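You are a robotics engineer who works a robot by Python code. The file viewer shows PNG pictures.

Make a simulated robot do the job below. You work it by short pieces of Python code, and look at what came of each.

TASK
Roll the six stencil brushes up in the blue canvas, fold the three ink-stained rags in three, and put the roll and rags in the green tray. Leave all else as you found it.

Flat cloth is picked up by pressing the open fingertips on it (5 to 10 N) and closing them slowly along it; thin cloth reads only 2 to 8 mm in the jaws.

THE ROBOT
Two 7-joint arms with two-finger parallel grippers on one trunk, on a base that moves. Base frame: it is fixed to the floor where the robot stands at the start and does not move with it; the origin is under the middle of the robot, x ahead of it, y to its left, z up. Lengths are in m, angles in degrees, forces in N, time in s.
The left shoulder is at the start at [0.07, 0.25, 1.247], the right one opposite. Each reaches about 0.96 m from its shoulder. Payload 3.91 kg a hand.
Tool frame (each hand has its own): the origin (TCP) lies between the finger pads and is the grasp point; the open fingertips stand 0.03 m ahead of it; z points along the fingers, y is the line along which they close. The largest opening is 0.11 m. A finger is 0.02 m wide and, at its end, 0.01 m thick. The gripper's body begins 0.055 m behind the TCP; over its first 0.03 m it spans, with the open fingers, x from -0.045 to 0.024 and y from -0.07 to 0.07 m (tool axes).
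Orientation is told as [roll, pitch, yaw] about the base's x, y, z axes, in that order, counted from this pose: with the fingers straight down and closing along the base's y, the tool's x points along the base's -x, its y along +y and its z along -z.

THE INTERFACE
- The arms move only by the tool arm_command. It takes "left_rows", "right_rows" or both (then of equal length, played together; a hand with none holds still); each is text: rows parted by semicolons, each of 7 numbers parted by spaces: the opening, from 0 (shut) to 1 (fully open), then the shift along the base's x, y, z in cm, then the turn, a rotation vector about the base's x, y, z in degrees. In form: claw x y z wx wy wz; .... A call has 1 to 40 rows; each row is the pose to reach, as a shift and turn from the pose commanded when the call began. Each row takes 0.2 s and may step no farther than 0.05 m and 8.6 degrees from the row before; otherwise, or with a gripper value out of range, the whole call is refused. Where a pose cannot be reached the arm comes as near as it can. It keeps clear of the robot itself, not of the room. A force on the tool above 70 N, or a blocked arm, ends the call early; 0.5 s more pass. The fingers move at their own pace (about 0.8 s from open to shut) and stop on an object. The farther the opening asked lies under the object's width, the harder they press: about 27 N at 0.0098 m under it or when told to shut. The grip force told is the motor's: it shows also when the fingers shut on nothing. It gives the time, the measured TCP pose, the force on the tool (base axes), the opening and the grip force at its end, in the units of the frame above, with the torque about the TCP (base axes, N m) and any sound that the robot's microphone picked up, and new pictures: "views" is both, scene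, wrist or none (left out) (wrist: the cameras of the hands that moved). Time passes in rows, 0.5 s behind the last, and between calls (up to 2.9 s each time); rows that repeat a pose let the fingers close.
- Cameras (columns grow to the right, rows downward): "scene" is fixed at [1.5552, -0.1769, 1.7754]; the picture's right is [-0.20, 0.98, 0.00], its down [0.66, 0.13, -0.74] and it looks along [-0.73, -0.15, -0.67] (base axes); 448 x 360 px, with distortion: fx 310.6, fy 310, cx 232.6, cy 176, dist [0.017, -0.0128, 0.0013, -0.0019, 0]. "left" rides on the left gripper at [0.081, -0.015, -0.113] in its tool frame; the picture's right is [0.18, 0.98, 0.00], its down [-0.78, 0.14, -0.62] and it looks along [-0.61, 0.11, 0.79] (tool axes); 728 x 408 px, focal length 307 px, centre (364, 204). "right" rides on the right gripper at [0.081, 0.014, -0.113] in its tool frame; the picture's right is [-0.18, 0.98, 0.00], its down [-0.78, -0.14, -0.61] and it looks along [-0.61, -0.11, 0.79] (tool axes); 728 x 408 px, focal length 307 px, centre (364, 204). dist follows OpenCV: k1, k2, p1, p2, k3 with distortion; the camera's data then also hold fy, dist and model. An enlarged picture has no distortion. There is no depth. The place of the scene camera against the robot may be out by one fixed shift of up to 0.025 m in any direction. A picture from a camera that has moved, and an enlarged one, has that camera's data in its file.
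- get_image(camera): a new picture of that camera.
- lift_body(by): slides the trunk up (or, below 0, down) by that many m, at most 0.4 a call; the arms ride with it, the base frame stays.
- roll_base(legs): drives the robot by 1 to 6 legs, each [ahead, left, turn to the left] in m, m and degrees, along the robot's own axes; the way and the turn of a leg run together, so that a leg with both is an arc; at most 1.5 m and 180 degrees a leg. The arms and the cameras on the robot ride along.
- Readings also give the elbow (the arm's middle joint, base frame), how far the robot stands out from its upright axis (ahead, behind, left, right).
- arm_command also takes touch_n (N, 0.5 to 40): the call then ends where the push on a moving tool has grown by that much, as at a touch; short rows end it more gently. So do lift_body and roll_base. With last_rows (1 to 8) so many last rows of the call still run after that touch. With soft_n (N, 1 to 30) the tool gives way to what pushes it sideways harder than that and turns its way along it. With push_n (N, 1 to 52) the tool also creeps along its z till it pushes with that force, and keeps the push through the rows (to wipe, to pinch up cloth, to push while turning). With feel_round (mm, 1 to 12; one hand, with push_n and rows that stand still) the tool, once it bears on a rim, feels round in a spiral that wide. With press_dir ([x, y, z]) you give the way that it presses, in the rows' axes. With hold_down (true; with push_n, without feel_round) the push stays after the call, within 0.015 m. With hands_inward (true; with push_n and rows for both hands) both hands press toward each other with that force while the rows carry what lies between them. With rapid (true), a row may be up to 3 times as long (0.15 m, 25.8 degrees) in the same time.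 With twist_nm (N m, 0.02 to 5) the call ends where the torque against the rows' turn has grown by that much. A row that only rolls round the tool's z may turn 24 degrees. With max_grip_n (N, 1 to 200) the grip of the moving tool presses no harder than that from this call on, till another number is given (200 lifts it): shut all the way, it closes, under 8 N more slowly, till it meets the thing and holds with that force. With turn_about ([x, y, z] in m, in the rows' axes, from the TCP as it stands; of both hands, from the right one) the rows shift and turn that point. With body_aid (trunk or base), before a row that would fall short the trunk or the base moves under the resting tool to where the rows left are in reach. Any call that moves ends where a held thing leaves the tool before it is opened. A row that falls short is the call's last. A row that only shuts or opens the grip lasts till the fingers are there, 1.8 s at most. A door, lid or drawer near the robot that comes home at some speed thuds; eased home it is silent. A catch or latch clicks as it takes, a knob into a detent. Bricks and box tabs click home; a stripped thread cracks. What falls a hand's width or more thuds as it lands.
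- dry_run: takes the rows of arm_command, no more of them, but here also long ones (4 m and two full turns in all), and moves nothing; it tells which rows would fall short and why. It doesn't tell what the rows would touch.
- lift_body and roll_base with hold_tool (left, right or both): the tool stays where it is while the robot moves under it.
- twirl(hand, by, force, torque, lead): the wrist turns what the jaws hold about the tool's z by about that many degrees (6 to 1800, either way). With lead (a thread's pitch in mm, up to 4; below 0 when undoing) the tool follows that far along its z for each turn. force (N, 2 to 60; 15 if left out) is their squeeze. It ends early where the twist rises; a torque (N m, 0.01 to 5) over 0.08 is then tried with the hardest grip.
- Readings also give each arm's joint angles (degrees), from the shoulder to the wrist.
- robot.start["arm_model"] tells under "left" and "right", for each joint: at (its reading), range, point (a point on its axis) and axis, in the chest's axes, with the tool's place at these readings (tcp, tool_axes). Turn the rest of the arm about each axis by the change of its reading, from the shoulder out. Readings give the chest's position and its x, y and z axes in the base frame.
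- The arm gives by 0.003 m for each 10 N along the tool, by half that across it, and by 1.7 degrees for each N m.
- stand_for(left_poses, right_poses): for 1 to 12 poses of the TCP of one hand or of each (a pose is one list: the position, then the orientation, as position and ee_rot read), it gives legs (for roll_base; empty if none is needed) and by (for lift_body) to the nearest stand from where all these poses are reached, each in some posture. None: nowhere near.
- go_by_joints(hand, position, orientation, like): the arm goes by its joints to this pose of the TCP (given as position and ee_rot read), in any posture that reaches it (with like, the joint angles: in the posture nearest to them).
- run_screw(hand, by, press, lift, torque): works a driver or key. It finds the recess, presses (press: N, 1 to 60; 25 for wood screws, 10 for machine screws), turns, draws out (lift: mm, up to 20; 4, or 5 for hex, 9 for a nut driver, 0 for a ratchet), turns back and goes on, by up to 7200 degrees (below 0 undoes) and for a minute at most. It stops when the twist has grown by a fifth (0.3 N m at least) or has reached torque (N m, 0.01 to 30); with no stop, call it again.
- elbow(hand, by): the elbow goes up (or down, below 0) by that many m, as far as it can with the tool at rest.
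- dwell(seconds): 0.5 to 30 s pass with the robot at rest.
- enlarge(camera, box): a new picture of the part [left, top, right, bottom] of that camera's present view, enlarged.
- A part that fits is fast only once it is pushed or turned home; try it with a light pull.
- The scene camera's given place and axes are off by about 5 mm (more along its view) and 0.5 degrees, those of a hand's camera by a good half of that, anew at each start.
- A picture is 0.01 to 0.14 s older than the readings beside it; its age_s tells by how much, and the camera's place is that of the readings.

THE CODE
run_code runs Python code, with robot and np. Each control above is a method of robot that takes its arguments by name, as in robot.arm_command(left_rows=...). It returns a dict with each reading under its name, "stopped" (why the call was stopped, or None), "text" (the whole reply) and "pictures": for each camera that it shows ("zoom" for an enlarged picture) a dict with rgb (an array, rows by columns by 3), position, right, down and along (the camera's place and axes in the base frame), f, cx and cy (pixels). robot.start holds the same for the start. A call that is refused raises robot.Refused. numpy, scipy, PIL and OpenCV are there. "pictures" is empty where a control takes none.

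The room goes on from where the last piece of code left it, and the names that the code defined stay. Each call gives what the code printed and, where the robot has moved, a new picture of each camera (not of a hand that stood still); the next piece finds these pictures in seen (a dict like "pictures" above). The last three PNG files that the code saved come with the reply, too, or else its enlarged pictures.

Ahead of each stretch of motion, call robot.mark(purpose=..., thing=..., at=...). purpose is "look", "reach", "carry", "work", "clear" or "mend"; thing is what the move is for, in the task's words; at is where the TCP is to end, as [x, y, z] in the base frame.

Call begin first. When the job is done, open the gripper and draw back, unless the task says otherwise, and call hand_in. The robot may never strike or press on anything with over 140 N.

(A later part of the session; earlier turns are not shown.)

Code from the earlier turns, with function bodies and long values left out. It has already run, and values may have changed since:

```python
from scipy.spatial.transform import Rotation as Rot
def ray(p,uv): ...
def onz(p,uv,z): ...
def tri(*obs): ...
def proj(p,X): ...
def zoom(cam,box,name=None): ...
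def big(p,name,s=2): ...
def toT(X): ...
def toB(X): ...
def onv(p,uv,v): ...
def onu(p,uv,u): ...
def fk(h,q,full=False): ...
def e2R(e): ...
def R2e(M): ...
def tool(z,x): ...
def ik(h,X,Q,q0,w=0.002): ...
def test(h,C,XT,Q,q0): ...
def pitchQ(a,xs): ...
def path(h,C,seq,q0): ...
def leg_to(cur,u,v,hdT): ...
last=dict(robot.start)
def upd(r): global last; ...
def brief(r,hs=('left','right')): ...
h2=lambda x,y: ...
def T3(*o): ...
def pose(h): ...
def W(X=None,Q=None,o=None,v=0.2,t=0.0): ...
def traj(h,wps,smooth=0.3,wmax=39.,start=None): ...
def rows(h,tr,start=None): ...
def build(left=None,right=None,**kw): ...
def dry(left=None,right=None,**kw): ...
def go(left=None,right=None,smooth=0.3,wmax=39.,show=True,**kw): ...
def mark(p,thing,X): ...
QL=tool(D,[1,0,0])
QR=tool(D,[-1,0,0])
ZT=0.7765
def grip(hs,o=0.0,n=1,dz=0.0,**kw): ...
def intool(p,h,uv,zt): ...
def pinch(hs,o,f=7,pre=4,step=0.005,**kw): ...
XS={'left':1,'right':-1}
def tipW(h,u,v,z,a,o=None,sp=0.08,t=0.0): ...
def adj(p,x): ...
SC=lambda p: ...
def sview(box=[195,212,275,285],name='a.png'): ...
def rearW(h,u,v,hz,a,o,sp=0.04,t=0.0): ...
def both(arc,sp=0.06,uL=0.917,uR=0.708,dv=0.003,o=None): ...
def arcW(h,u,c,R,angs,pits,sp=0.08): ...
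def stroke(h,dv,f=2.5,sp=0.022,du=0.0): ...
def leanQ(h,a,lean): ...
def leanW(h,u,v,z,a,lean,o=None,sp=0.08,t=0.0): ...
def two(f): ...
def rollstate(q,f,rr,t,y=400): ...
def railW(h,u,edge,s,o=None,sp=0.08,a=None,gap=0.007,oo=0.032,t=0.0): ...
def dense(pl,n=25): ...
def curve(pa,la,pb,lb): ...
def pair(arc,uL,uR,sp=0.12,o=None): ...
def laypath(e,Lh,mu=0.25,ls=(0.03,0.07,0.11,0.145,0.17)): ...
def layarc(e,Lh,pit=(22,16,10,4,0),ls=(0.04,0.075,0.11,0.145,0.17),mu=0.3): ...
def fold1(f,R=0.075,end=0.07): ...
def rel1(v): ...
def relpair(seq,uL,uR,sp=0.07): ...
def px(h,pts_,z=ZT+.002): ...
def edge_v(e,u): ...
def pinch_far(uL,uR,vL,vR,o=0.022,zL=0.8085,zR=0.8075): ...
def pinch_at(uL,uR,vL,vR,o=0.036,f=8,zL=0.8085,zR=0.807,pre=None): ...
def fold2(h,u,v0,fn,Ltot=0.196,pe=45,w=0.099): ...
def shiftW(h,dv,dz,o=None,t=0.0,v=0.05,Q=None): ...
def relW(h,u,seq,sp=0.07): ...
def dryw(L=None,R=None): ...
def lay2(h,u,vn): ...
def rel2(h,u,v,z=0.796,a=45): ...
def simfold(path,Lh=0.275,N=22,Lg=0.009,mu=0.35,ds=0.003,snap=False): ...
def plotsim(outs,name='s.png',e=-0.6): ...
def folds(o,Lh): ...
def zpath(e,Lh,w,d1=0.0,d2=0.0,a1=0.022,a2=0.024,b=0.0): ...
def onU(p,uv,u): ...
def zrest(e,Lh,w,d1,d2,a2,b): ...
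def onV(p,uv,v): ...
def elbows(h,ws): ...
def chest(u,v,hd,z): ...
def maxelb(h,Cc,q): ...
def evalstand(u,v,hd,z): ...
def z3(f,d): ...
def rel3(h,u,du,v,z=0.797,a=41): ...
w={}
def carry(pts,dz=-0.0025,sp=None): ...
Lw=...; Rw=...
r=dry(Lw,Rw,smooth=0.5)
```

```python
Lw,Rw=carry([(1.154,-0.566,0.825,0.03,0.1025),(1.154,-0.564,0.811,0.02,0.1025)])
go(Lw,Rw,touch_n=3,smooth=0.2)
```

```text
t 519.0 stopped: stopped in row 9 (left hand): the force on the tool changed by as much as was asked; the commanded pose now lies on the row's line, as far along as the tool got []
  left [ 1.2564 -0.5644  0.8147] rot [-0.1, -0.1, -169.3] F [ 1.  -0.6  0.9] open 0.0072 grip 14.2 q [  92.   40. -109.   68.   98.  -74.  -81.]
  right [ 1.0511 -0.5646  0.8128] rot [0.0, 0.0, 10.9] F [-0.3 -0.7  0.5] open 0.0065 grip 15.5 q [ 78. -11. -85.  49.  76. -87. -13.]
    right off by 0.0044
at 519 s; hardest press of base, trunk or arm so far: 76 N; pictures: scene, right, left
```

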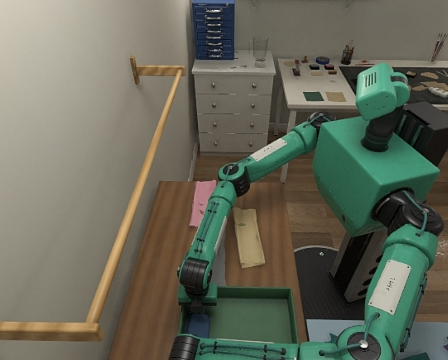

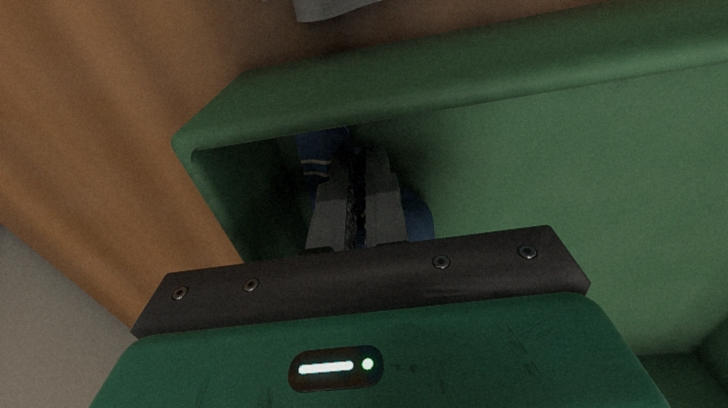

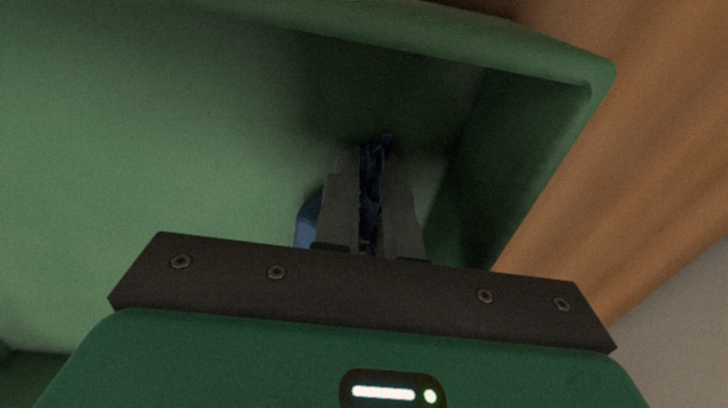

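```python
QU=tool([0,0,-1],[0,1,0])
def yawQ(h,f): 
    a=np.radians(90*f);return tool([0,0,-1],[XS[h]*np.cos(a),np.sin(a),0])
mark('clear','the roll',[1.154,-0.56,0.90])
Lw=[W([1.2565,-0.562,0.817],QL,0.046,t=0.8),W([1.2565,-0.561,0.85],v=0.05),W([1.25,-0.558,0.905],v=0.1)]
Rw=[W([1.0515,-0.562,0.815],QR,0.046,t=0.8),W([1.0515,-0.561,0.848],v=0.05),W([1.045,-0.558,0.903],v=0.1)]
L2_=[W([1.16,-0.55,0.925],yawQ('left',0.3),0.04,v=0.15),W([0.99,-0.542,0.915],yawQ('left',0.8),0.036,v=0.15),W([0.95,-0.54,0.865],QU,v=0.1)]
R2_=[W([0.95,-0.55,0.923],yawQ('right',0.3),0.04,v=0.15),W([0.785,-0.545,0.913],yawQ('right',0.8),0.036,v=0.15),W([0.755,-0.546,0.863],QU,v=0.1)]
r=dry(Lw+L2_,Rw+R2_)
dryw(L2_+[W([0.95,-0.54,0.81],QU),W([0.932,-0.54,0.81],QU)],R2_+[W([0.755,-0.546,0.808],QU),W([0.773,-0.546,0.808],QU)])
if 'every row' in r['text']:
    go(Lw,Rw,show=False)
    mark('reach','ink-stained rag (grey)',[0.852,-0.543,0.81])
    go(L2_,R2_);pt=sview([150,255,300,360])
```

```text
25 rows: every row is in reach
every row is in reach
t 526.0 stopped: None []
  left [ 0.9501 -0.5406  0.8652] rot [-0.2, -0.2, -79.0] F [ 0.8 -0.2 -0.2] open 0.0353 grip 0.1 q [ 100.   22. -112.   92.   99.  -72.   49.]
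  right [ 0.7544 -0.5455  0.8629] rot [-0.1, -0.1, -78.9] F [-0.1 -0.6  0. ] open 0.0376 grip 0.1 q [ 71.  34. -74. 106.  76. -99.  86.]
at 526 s; hardest press of base, trunk or arm so far: 76 N; pictures: scene, right, left, a.png
```

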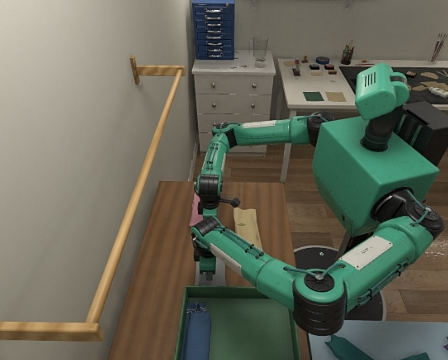

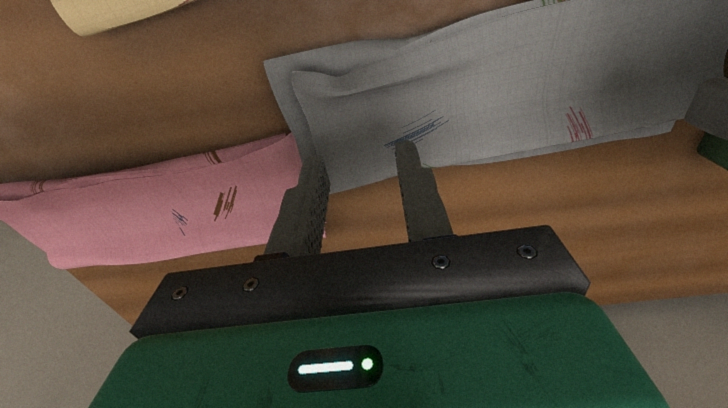

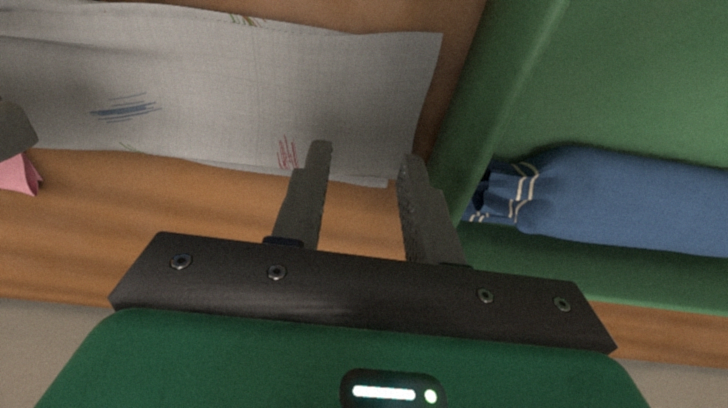

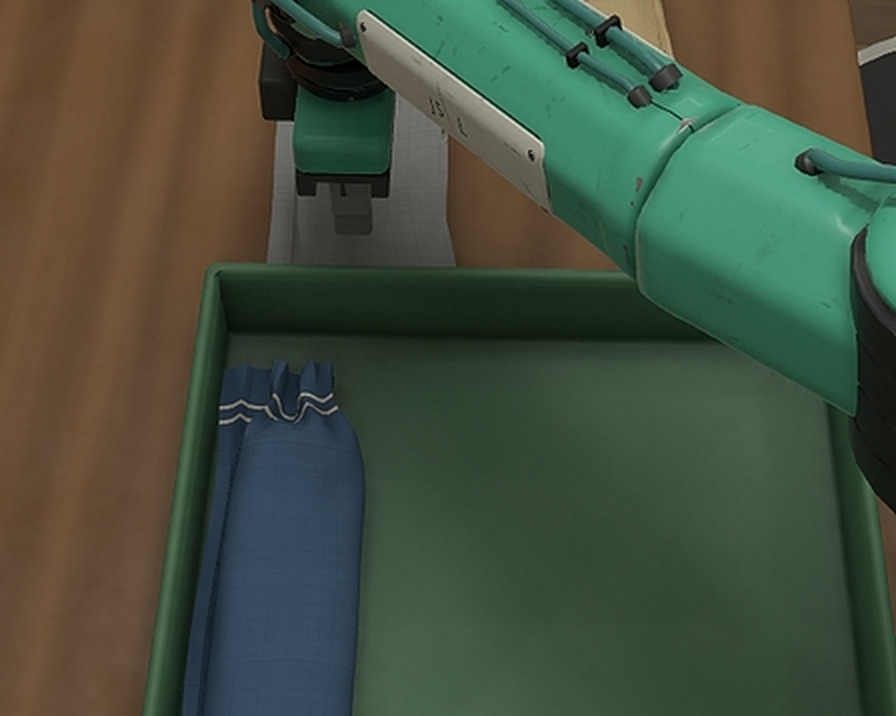

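```python
print('+u',px('left',[(443,33),(428,95),(411,155),(387,187),(330,180),(215,12)],z=ZT+.005).round(4))
print('-u bottom/middle',px('right',[(263,60),(280,105),(298,142)],z=ZT+.004).round(4),'top',px('right',[(292,71),(296,100),(314,150),(333,193)],z=ZT+.008).round(4))
print('roll near side',[toT(onz(pt,h2(*q),ZT+.02)).round(4) for q in [(362,460),(362,560),(355,700)]])
zl=zoom('left',[300,15,480,200],'c.png');zr=zoom('right',[240,25,420,205],'b.png')
```

```text
+u [[ 0.9852 -0.4824  0.7815]
 [ 0.9876 -0.5174  0.7815]
 [ 0.9888 -0.561   0.7815]
 [ 0.9781 -0.5917  0.7815]
 [ 0.9336 -0.5932  0.7815]
 [ 0.8595 -0.4952  0.7815]]
-u bottom/middle [[ 0.703  -0.4976  0.7805]
 [ 0.7037 -0.5251  0.7805]
 [ 0.7072 -0.5522  0.7805]] top [[ 0.719  -0.5056  0.7845]
 [ 0.716  -0.5226  0.7845]
 [ 0.7176 -0.5582  0.7845]
 [ 0.7219 -0.5964  0.7845]]
roll near side [array([ 1.0813, -0.5302,  0.7965]), array([ 1.1308, -0.527 ,  0.7965]), array([ 1.1941, -0.5263,  0.7965])]
at 526 s; hardest press of base, trunk or arm so far: 76 N; pictures: c.png, b.png
```

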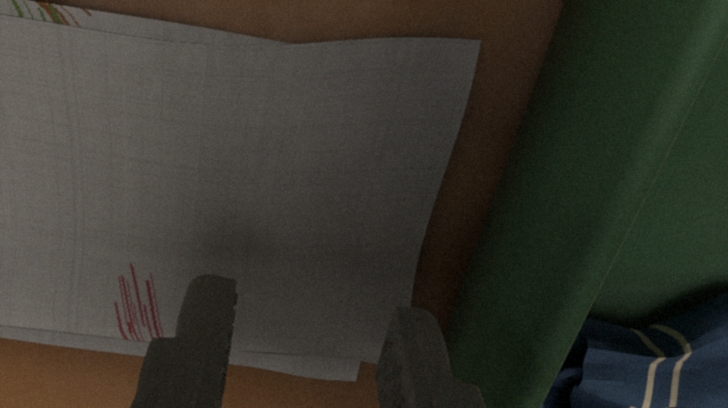

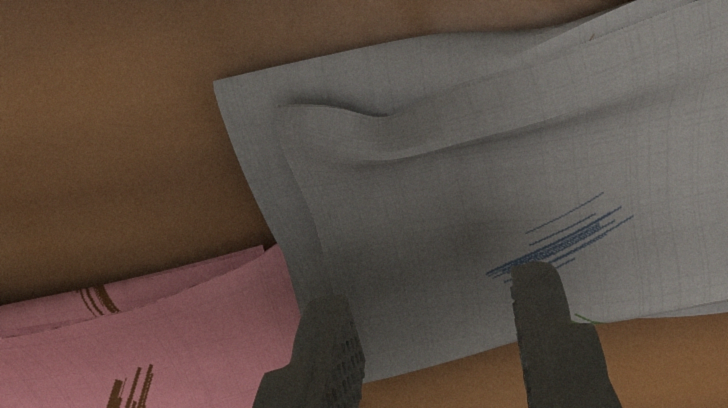

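```python
def endpinch(cL,cR,QLh=None,QRh=None,o=0.036,f=7,zL=0.8125,zR=0.8105,pre=None,dirs=None):
    QLh=QU if QLh is None else QLh;QRh=QU if QRh is None else QRh
    Lw=(pre[0] if pre else [])+[W([*cL,zL+0.014],QLh,o,v=0.07,t=0.4),W([*cL,zL],v=0.03)]
    Rw=(pre[1] if pre else [])+[W([*cR,zR+0.014],QRh,o,v=0.07,t=0.4),W([*cR,zR],v=0.03)]
    go(Lw,Rw,show=False,max_grip_n=200)
    d=np.r_[np.array(cL)-np.array(cR),0];d/=np.linalg.norm(d);n=6;w={}
    for h,s_ in (('left',-1),('right',1)):
        X,Q=pose(h);w[h]=[(X,Q,o)]*3+[(X+s_*d*(o/2-0.002)*k/n,Q,o*(1-k/n)) for k in range(1,n+1)];w[h]+=[w[h][-1]]*2
    return go(**w,push_n=f)
mark('reach','ink-stained rag (grey)',[0.85,-0.542,0.81])
endpinch((0.948,-0.538),(0.750,-0.545))
zl=zoom('left',[270,40,470,220],'c.png');zr=zoom('right',[250,40,450,220],'b.png')
```

```text
t 530.3 stopped: None []
  left [ 0.9324 -0.5387  0.8095] rot [0.6, -0.1, -79.0] F [2.7 0.1 7.4] open 0.0019 grip 13.8 q [  96.   19. -114.   90.   95.  -68.   52.]
  right [ 0.7662 -0.5441  0.8072] rot [-0.2, -0.3, -79.1] F [-2.2 -0.9  7.4] open 0.0019 grip 26.8 q [ 67.  32. -77. 103.  71. -95.  86.]
at 530 s; hardest press of base, trunk or arm so far: 76 N; pictures: scene, right, left, c.png, b.png
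```

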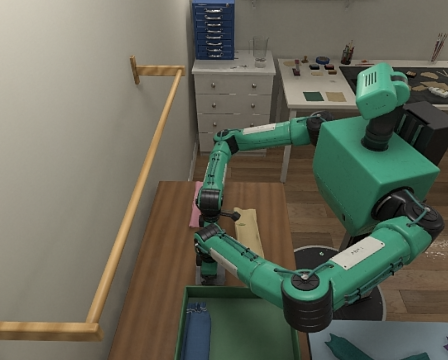

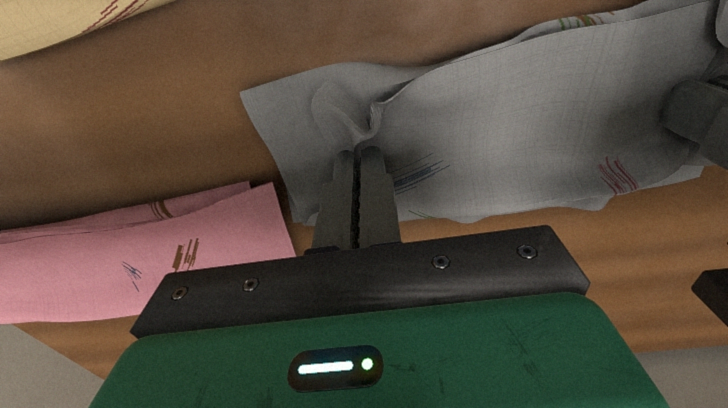

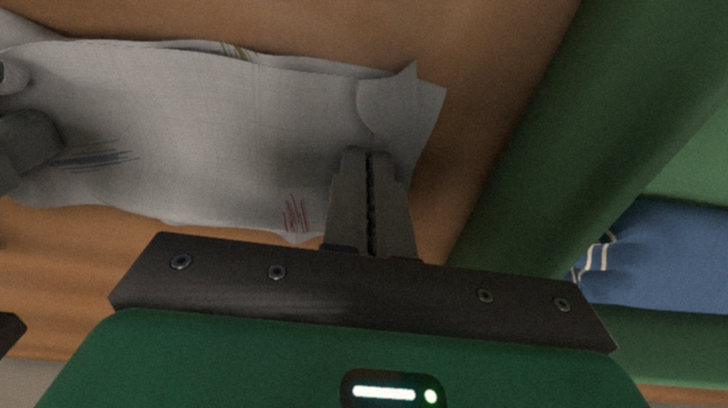

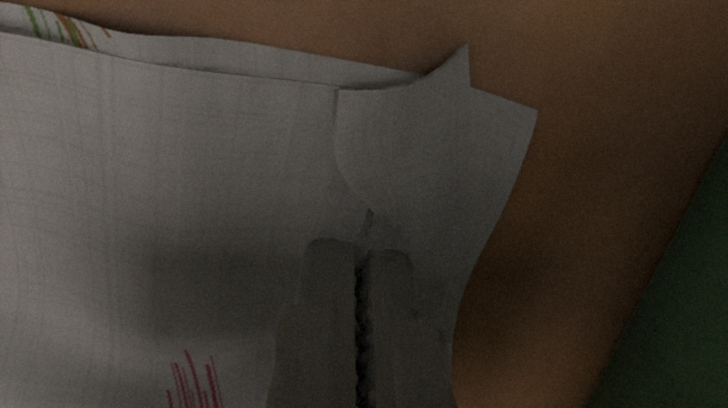

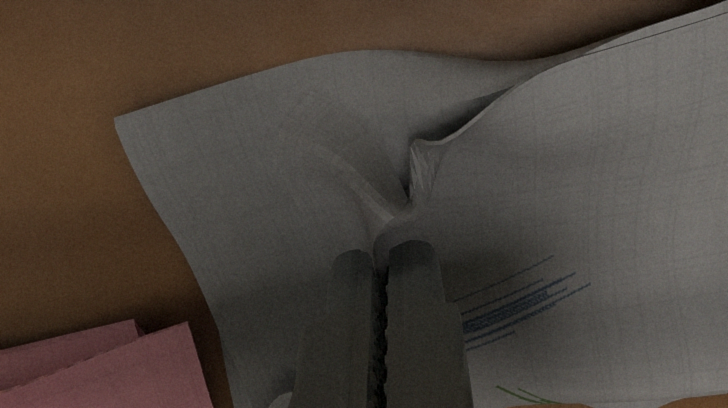

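```python
print('-u',px('right',[(240,91),(262,140),(285,180),(295,222)],z=ZT+.004).round(4))
print('+u',px('left',[(447,89),(430,135),(412,175),(416,61)],z=ZT+.004).round(4))
pt=sview([170,225,250,295])
```

```text
-u [[ 0.7192 -0.4967  0.7805]
 [ 0.7198 -0.521   0.7805]
 [ 0.723  -0.5457  0.7805]
 [ 0.7188 -0.5758  0.7805]]
+u [[ 0.9639 -0.4956  0.7805]
 [ 0.9634 -0.5187  0.7805]
 [ 0.961  -0.5432  0.7805]
 [ 0.9467 -0.4867  0.7805]]
at 530 s; hardest press of base, trunk or arm so far: 76 N; pictures: a.png
```

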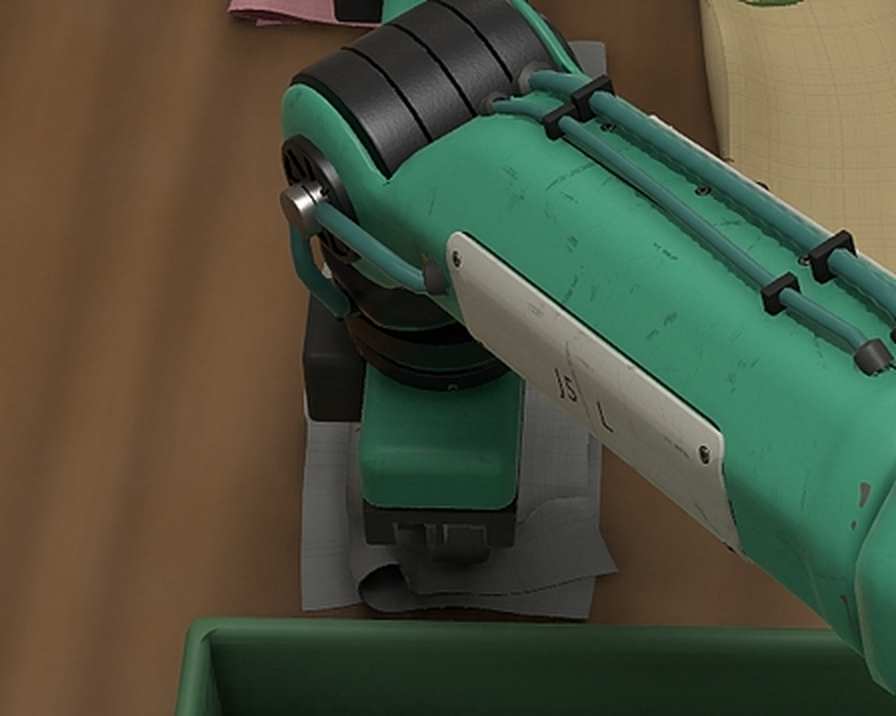

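```python
mark('carry','ink-stained rag (grey)',[0.85,-0.542,0.83])
go([W(pose('left')[0]+[0,0,0.022],QU,0.0,v=0.03)],[W(pose('right')[0]+[0,0,0.022],QU,0.0,v=0.03)])
pt=sview([170,225,250,295])
```

```text
t 532.0 stopped: None []
  left [ 0.9319 -0.5379  0.828 ] rot [-0.5, 0.1, -79.6] F [ 0.7  0.1 -0.4] open 0.0019 grip 13.4 q [  97.   20. -112.   92.   96.  -70.   51.]
  right [ 0.7667 -0.5445  0.8261] rot [-0.1, 0.4, -79.1] F [ 0.1 -0.6  0.3] open 0.0019 grip 27.2 q [ 68.  32. -76. 104.  73. -97.  86.]
at 532 s; hardest press of base, trunk or arm so far: 76 N; pictures: scene, right, left, a.png
```

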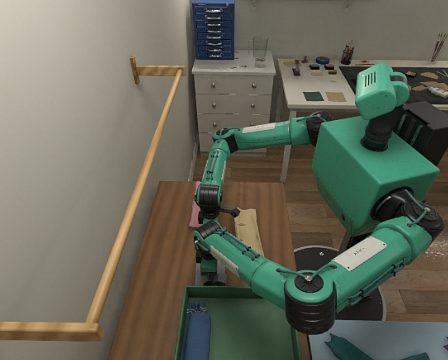

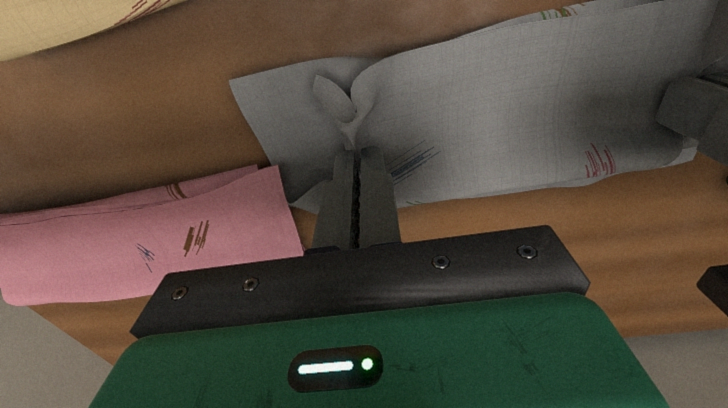

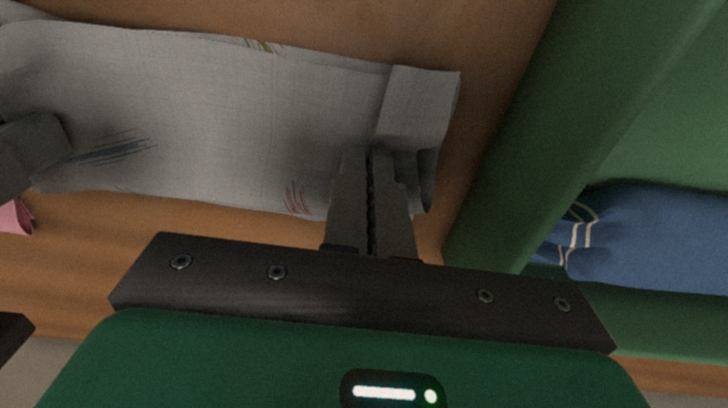

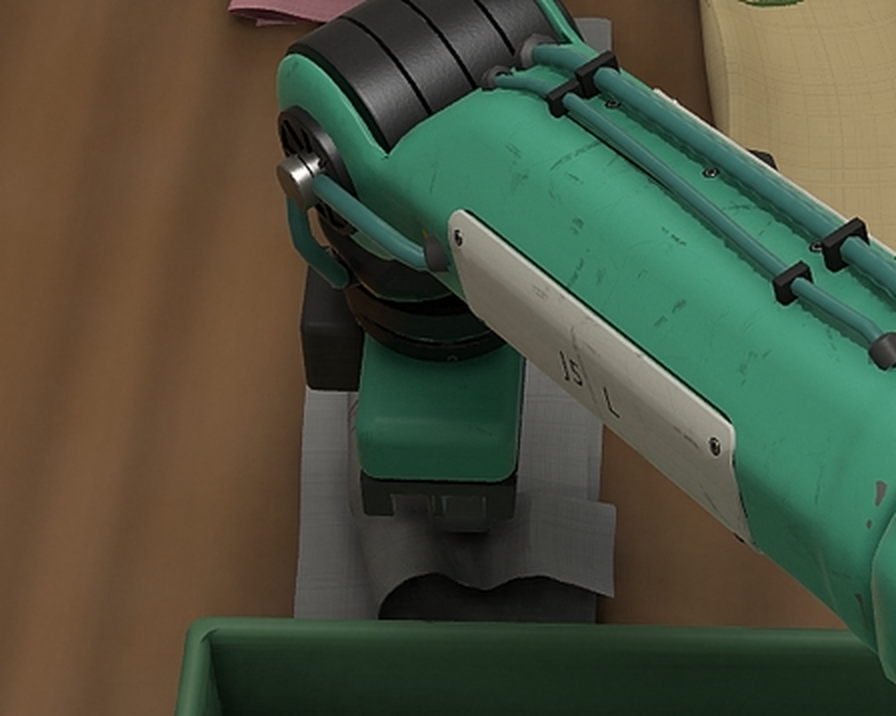

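```python
mark('mend','ink-stained rag (grey)',[0.85,-0.542,0.812])
go([W([0.9315,-0.538,0.8125],QU,0.0,v=0.03)],[W([0.767,-0.5445,0.8105],QU,0.0,v=0.03)],show=False)
o=0.036;n=6;w={}
for h,s_ in (('left',1),('right',-1)):
    X,Q=pose(h);w[h]=[(X,QU,0.0)]*2+[(X+[s_*(o/2-0.001)*k/n,0,0],QU,o*k/n) for k in range(1,n+1)]
go(**w,push_n=2)
go([W([0.9485,-0.538,0.819],QU,0.036,t=0.4),W([0.937,-0.538,0.82],QU,0.06,t=0.6)],[W([0.75,-0.5445,0.817],QU,0.036,t=0.4),W([0.759,-0.5445,0.818],QU,0.06,t=0.6)])
pt=sview([170,225,250,295])
```

```text
t 535.3 stopped: None []
  left [ 0.9482 -0.5385  0.8096] rot [0.0, 0.1, -79.1] F [-1.4 -0.3  1.9] open 0.0357 grip 0.0 q [  95.   21. -113.   91.   95.  -69.   50.]
  right [ 0.7495 -0.5442  0.8076] rot [0.6, -0.1, -79.6] F [ 1.9 -0.9  1.3] open 0.0357 grip 0.3 q [ 66.  34. -76. 105.  71. -94.  86.]
t 537.4 stopped: None []
  left [ 0.9377 -0.5379  0.8192] rot [0.1, 0.0, -79.0] F [ 0.7 -0.3 -0.4] open 0.0608 grip 0.0 q [  96.   20. -112.   91.   95.  -70.   51.]
  right [ 0.7592 -0.5449  0.8182] rot [-0.2, 0.2, -79.2] F [-0.1 -0.7  0.3] open 0.06 grip 0.0 q [ 67.  33. -76. 104.  72. -96.  86.]
at 537 s; hardest press of base, trunk or arm so far: 76 N; pictures: scene, right, left, a.png
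```

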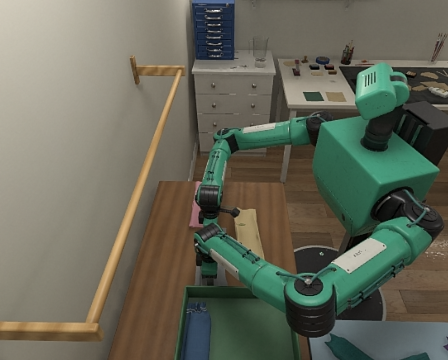

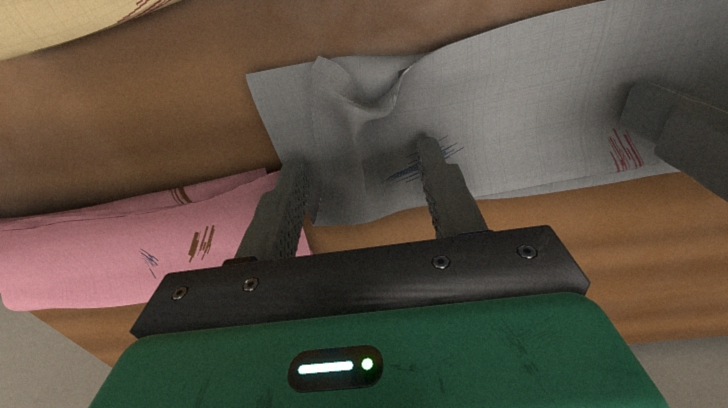

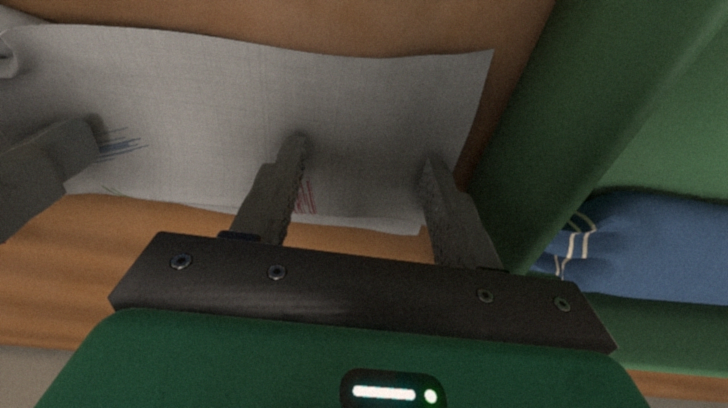

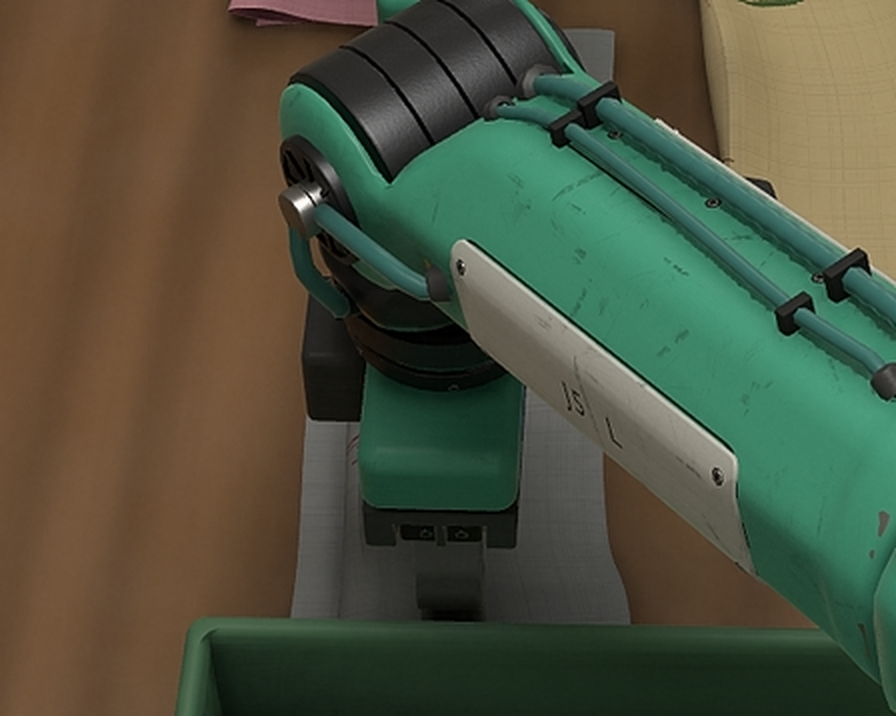

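```python
zr=zoom('right',[225,35,465,235],'b.png')
def leanU(h,lam,yaw=0.0):
    s_=XS[h];l=np.radians(lam);Rz=Rot.from_euler('z',yaw,degrees=True)
    return tool(Rz.apply([-s_*np.sin(l),0,-np.cos(l)]),Rz.apply([0,1,0]))
def closerows(tips,o,n=8,gap=0.152,oend=0.005,yaw=0.0):
    "tips: fingertip centres at the start; inner fingers stay put"
    d=tips['left']-tips['right'];d[2]=0;s0=np.linalg.norm(d);d/=s0;w={'left':[],'right':[]}
    for k in range(1,n+1):
        oo=o+(oend-o)*k/n;s=s0-(o-oo);lam=np.degrees(np.arcsin(max(0,(gap-s)/0.17)))
        for h,s_ in (('left',-1),('right',1)):
            Q=leanU(h,lam,yaw);t_=tips[h]+s_*d*(o-oo)/2+[0,0,(oo/2+0.008)*np.sin(np.radians(lam))*0.6]
            w[h].append((t_-0.03*toT(Q[:,2]),Q,oo if k<n else 0.0))
    return w,s,lam
tips={'left':np.array([0.937,-0.538,0.7795]),'right':np.array([0.757,-0.5445,0.7775])}
for gap in (0.15,0.16):
    w,s,lam=closerows(tips,0.06,gap=gap);print(s,lam);dry(**w)
print(px('right',[(247,73),(265,125),(285,175)],z=ZT+.004).round(4),px('right',[(318,57),(312,100),(318,150),(318,205)],z=ZT+.007).round(4))
print(px('left',[(493,50),(470,120),(418,233)],z=ZT+.005).round(4))
```

```text
0.12511732287595223 8.416544973599876
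8 rows: every row is in reach
0.12511732287595223 11.840751558097127
8 rows: every row is in reach
[[ 0.7136 -0.493   0.7805]
 [ 0.7123 -0.5187  0.7805]
 [ 0.7123 -0.5498  0.7805]] [[ 0.7486 -0.4916  0.7835]
 [ 0.7406 -0.5096  0.7835]
 [ 0.7362 -0.5361  0.7835]
 [ 0.7261 -0.5723  0.7835]]
[[ 0.9856 -0.4766  0.7815]
 [ 0.9882 -0.5094  0.7815]
 [ 0.9848 -0.5908  0.7815]]
at 537 s; hardest press of base, trunk or arm so far: 76 N; pictures: scene, b.png
```

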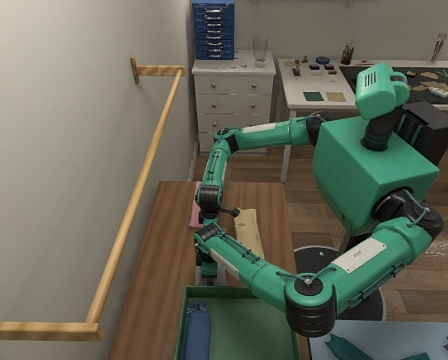

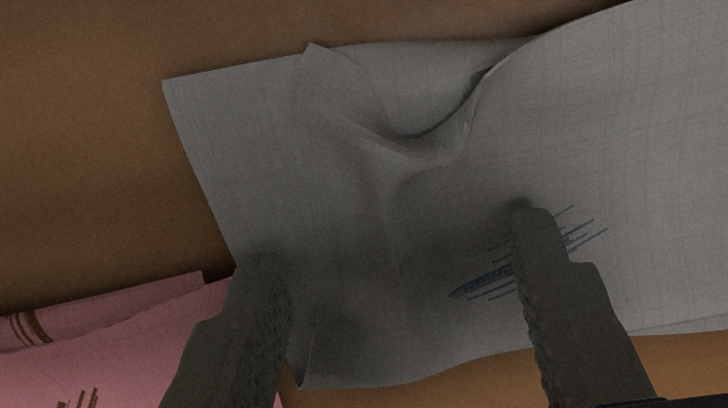

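```python
def widepinch(cL,cR,o=0.06,f=10,zL=0.8115,zR=0.8095,yaw=0.0,pre=None,gap=0.152):
    Q=leanU('left',0,yaw)
    Lw=(pre[0] if pre else [])+[W([*cL,zL+0.008],Q,o,v=0.07,t=0.3),W([*cL,zL],v=0.03)]
    Rw=(pre[1] if pre else [])+[W([*cR,zR+0.008],Q,o,v=0.07,t=0.3),W([*cR,zR],v=0.03)]
    go(Lw,Rw,show=False,max_grip_n=200)
    tips={h:pose(h)[0]-[0,0,0.03] for h in ('left','right')}
    w,s,lam=closerows(tips,o,n=10,gap=gap,yaw=yaw)
    for h in w: w[h]=[(pose(h)[0],Q,o)]*3+w[h]+[w[h][-1]]*2
    return go(**w,push_n=f)
mark('reach','ink-stained rag (grey)',[0.85,-0.542,0.81])
widepinch((0.934,-0.538),(0.763,-0.543))
zl=zoom('left',[240,20,500,240],'c.png');zr=zoom('right',[230,20,490,240],'b.png');pt=sview([170,225,250,295])
```

```text
t 542.0 stopped: None []
  left [ 0.9132 -0.5394  0.8114] rot [-11.9, -0.5, -79.4] F [ 3.7 -0.5  9. ] open 0.0087 grip 25.9 q [  91.   23. -107.   90.   98.  -64.   46.]
  right [ 0.7835 -0.5424  0.8086] rot [11.9, 0.0, -79.0] F [-2.5 -0.4  9.2] open 0.0038 grip 6.3 q [ 62.  34. -72. 105.  70. -86.  84.]
at 542 s; hardest press of base, trunk or arm so far: 76 N; pictures: scene, right, left, c.png, b.png, a.png
```

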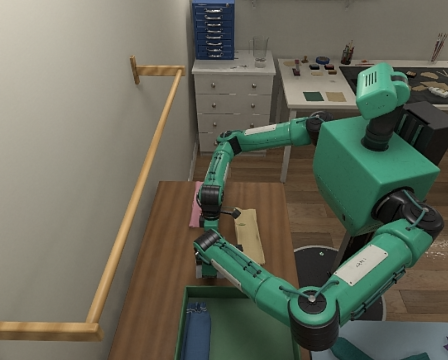

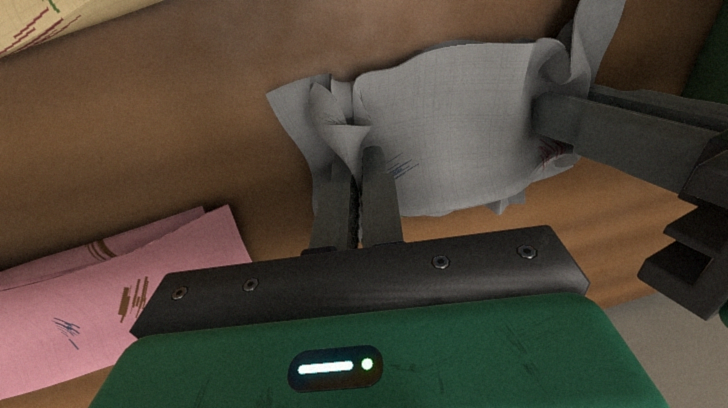

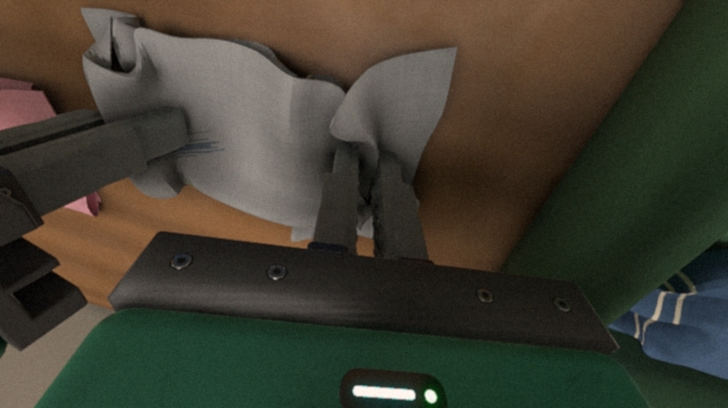

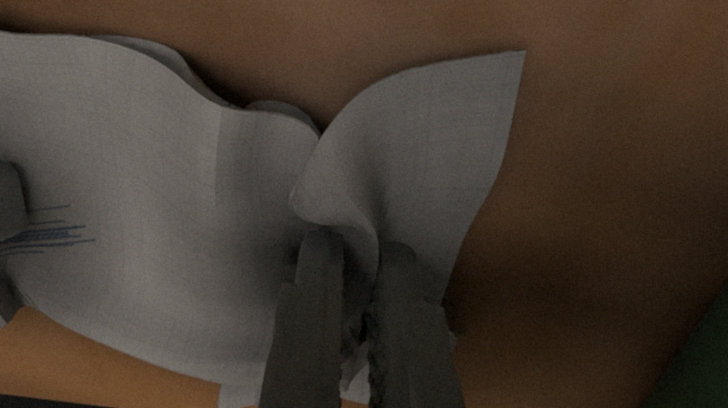

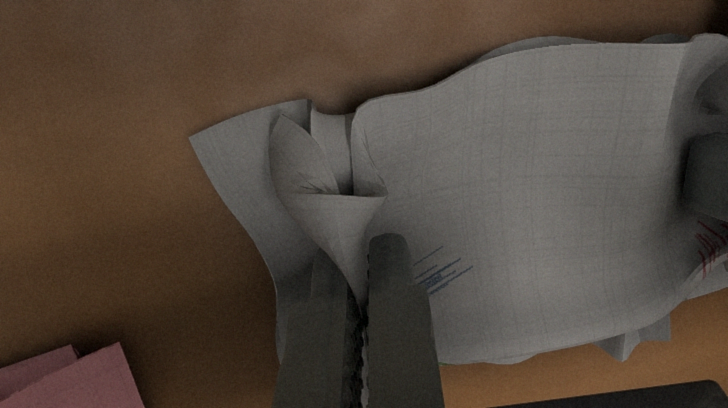

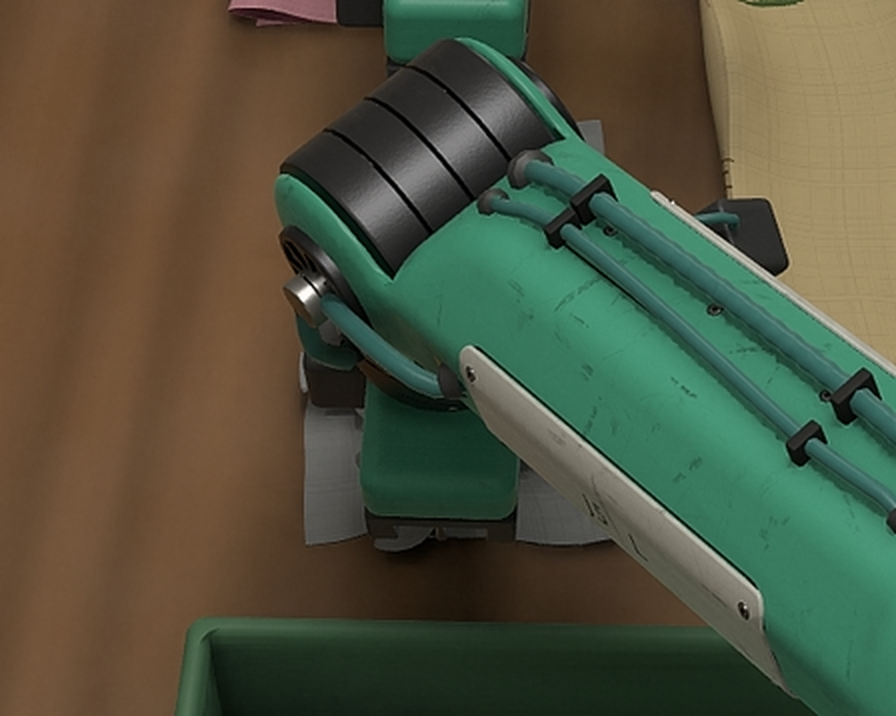

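```python
mark('carry','ink-stained rag (grey)',[0.85,-0.542,0.84])
QLl,QRl=pose('left')[1],pose('right')[1]
go([W(pose('left')[0]+[0,0,0.003],None,0.0,t=0.5),W(pose('left')[0]+[0.003,0,0.034],v=0.035)],[W(pose('right')[0]+[0,0,0.003],None,0.0,t=0.5),W(pose('right')[0]+[-0.003,0,0.034],v=0.035)])
pt=sview([170,225,250,295])
```

```text
t 544.2 stopped: None []
  left [ 0.9155 -0.5386  0.8407] rot [-12.1, -0.3, -79.4] F [ 0.6 -0.1 -0.4] open 0.008 grip 24.1 q [  92.   24. -105.   92.  100.  -66.   47.]
  right [ 0.7809 -0.5417  0.8386] rot [12.1, 0.1, -79.0] F [-0.  -0.6 -0.1] open 0.0038 grip 5.3 q [ 64.  35. -70. 107.  72. -88.  85.]
    left off by 0.0048
    right off by 0.0041
at 544 s; hardest press of base, trunk or arm so far: 76 N; pictures: scene, right, left, a.png
```

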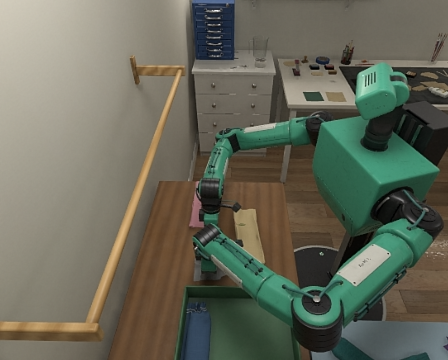

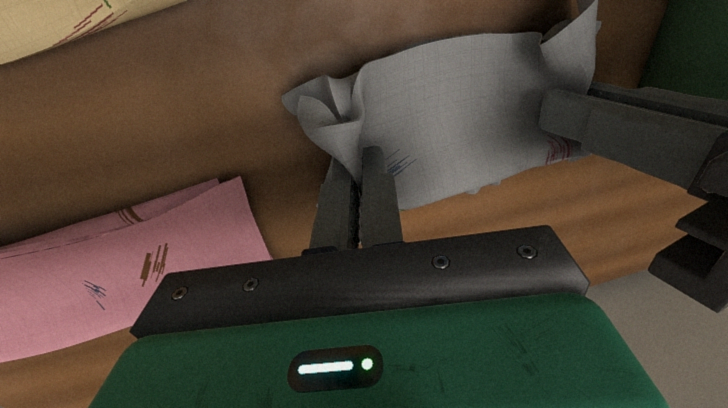

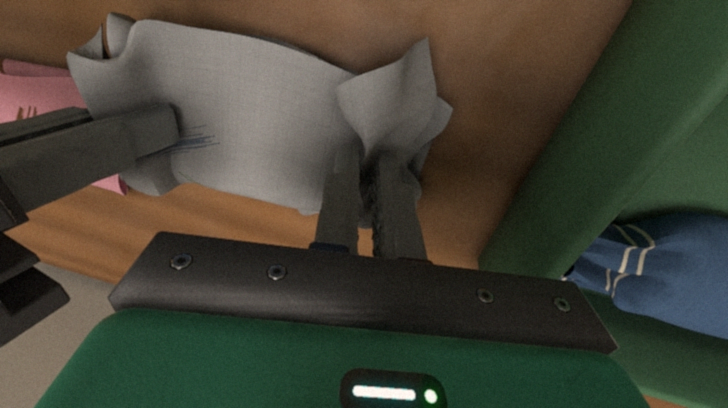

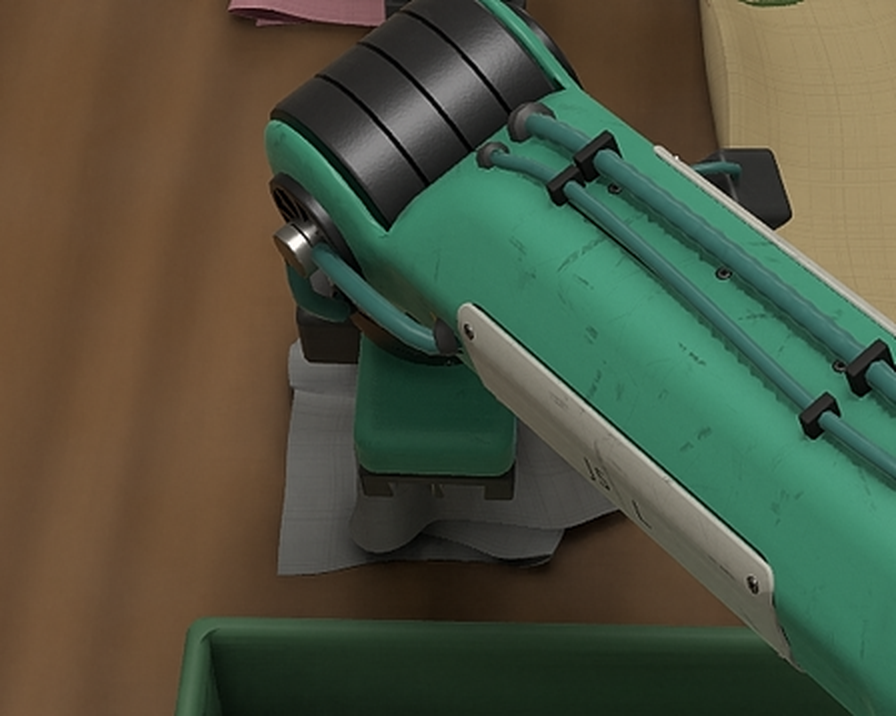

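```python
zl=zoom('left',[40,0,480,240],'c.png');zr=zoom('right',[250,0,620,220],'b.png');pt=sview([190,245,235,290])
print(px('right',[(280,98)],z=ZT+.003),[toT(onz(pt,h2(*q),ZT+.003)) for q in [(100,100)]])
```

```text
[[ 0.7536 -0.5078  0.7795]] [array([ 0.826 , -0.6228,  0.7795])]
at 544 s; hardest press of base, trunk or arm so far: 76 N; pictures: c.png, b.png, a.png
```

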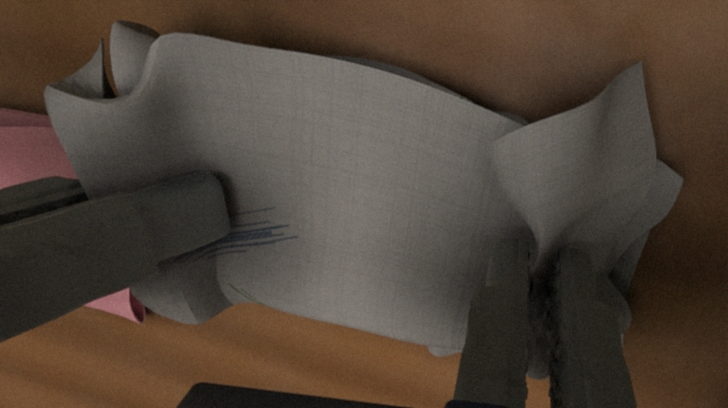

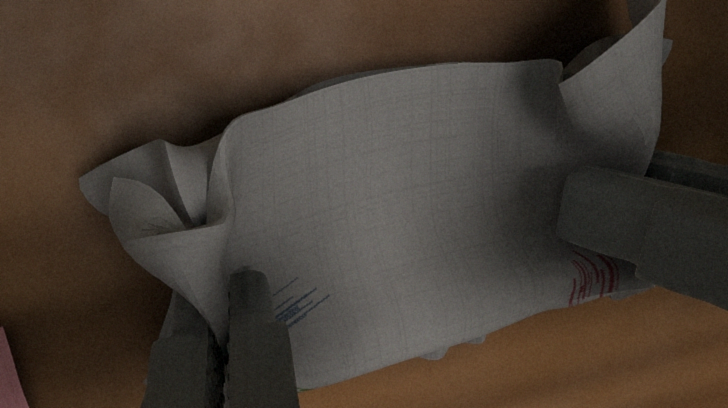

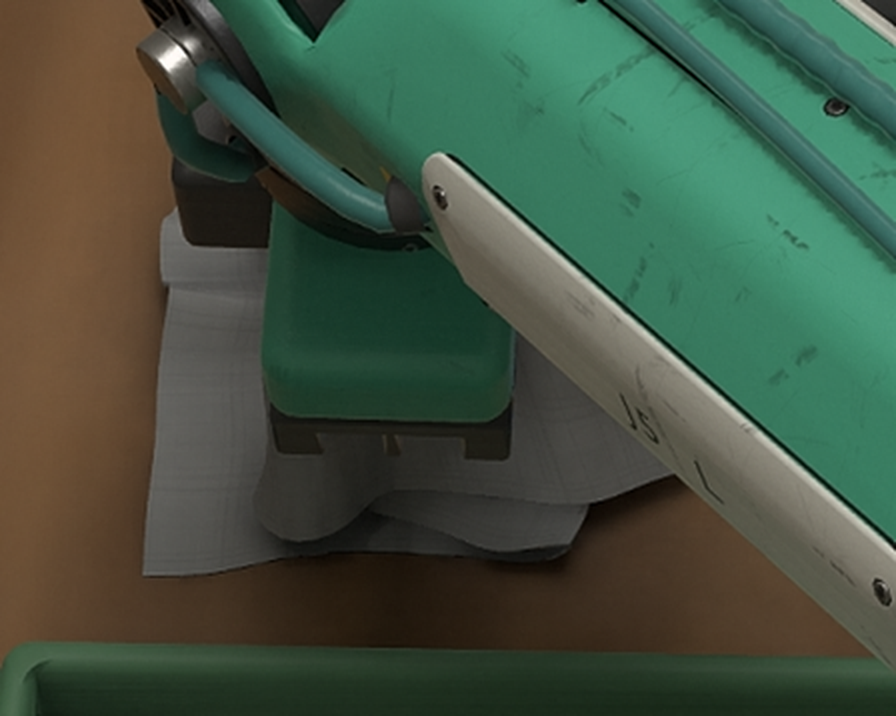

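```python
mark('mend','ink-stained rag (grey)',[0.85,-0.542,0.812])
tl={h:pose(h)[0]+0.03*toT(pose(h)[1][:,2]) for h in ('left','right')};print(tl)
def tipU(h,t_,lam,o,yaw=0.0): 
    Q=leanU(h,lam,yaw);return (np.array(t_)-0.03*toT(Q[:,2]),Q,o)
a=tipU('left',[0.9065,-0.5388,0.785],12,0.0);b=tipU('right',[0.7895,-0.542,0.7825],12,0.0)
go([W(a[0],a[1],0.0,v=0.035)],[W(b[0],b[1],0.0,v=0.035)],show=False)
n=10;w={}
for h,s_,t0,t1,o0 in (('left',1,0.9065,0.933,0.008),('right',-1,0.7895,0.760,0.004)):
    v_=-0.5388 if h=='left' else -0.542;z0=0.785 if h=='left' else 0.7825
    w[h]=[tipU(h,[t0,v_,z0],12,0.0)]*2
    for k in range(1,n+1):
        f_=k/n;oo=o0+(0.06-o0)*f_;lam=12-8*min(1,f_*1.5)
        w[h].append(tipU(h,[t0+(t1-t0)*f_,v_,z0+(oo/2+0.008)*np.sin(np.radians(lam))-(o0/2+0.008)*np.sin(np.radians(12))],lam,oo))
go(**w,push_n=3)
go([W(pose('left')[0]+[0,0,0.012],t=0.35),W(pose('left')[0]+[0,0,0.04],v=0.07)],[W(pose('right')[0]+[0,0,0.012],t=0.35),W(pose('right')[0]+[0,0,0.04],v=0.07)])
pt=sview([170,225,250,295])
```

```text
{'left': array([ 0.9092, -0.5387,  0.8114]), 'right': array([ 0.7872, -0.5417,  0.8093])}
t 548.6 stopped: None []
  left [ 0.9347 -0.5386  0.8122] rot [-3.9, 0.4, -79.0] F [-1.2 -0.4  2.8] open 0.06 grip 0.0 q [  93.   22. -110.   90.   96.  -69.   49.]
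  right [ 0.7588 -0.5421  0.8097] rot [3.8, -0.1, -79.4] F [ 1.9 -1.   2.6] open 0.0597 grip 0.1 q [ 64.  34. -73. 106.  70. -93.  85.]
t 550.3 stopped: None []
  left [ 0.9347 -0.5387  0.8515] rot [-4.0, 0.4, -79.0] F [ 0.6 -0.1 -0.7] open 0.0604 grip 0.0 q [  96.   23. -107.   92.   98.  -72.   49.]
  right [ 0.7586 -0.5426  0.8484] rot [3.8, -0.1, -79.5] F [-0.  -0.6  0. ] open 0.06 grip 0.2 q [ 67.  34. -71. 107.  73. -96.  86.]
at 550 s; hardest press of base, trunk or arm so far: 76 N; pictures: scene, right, left, a.png
```

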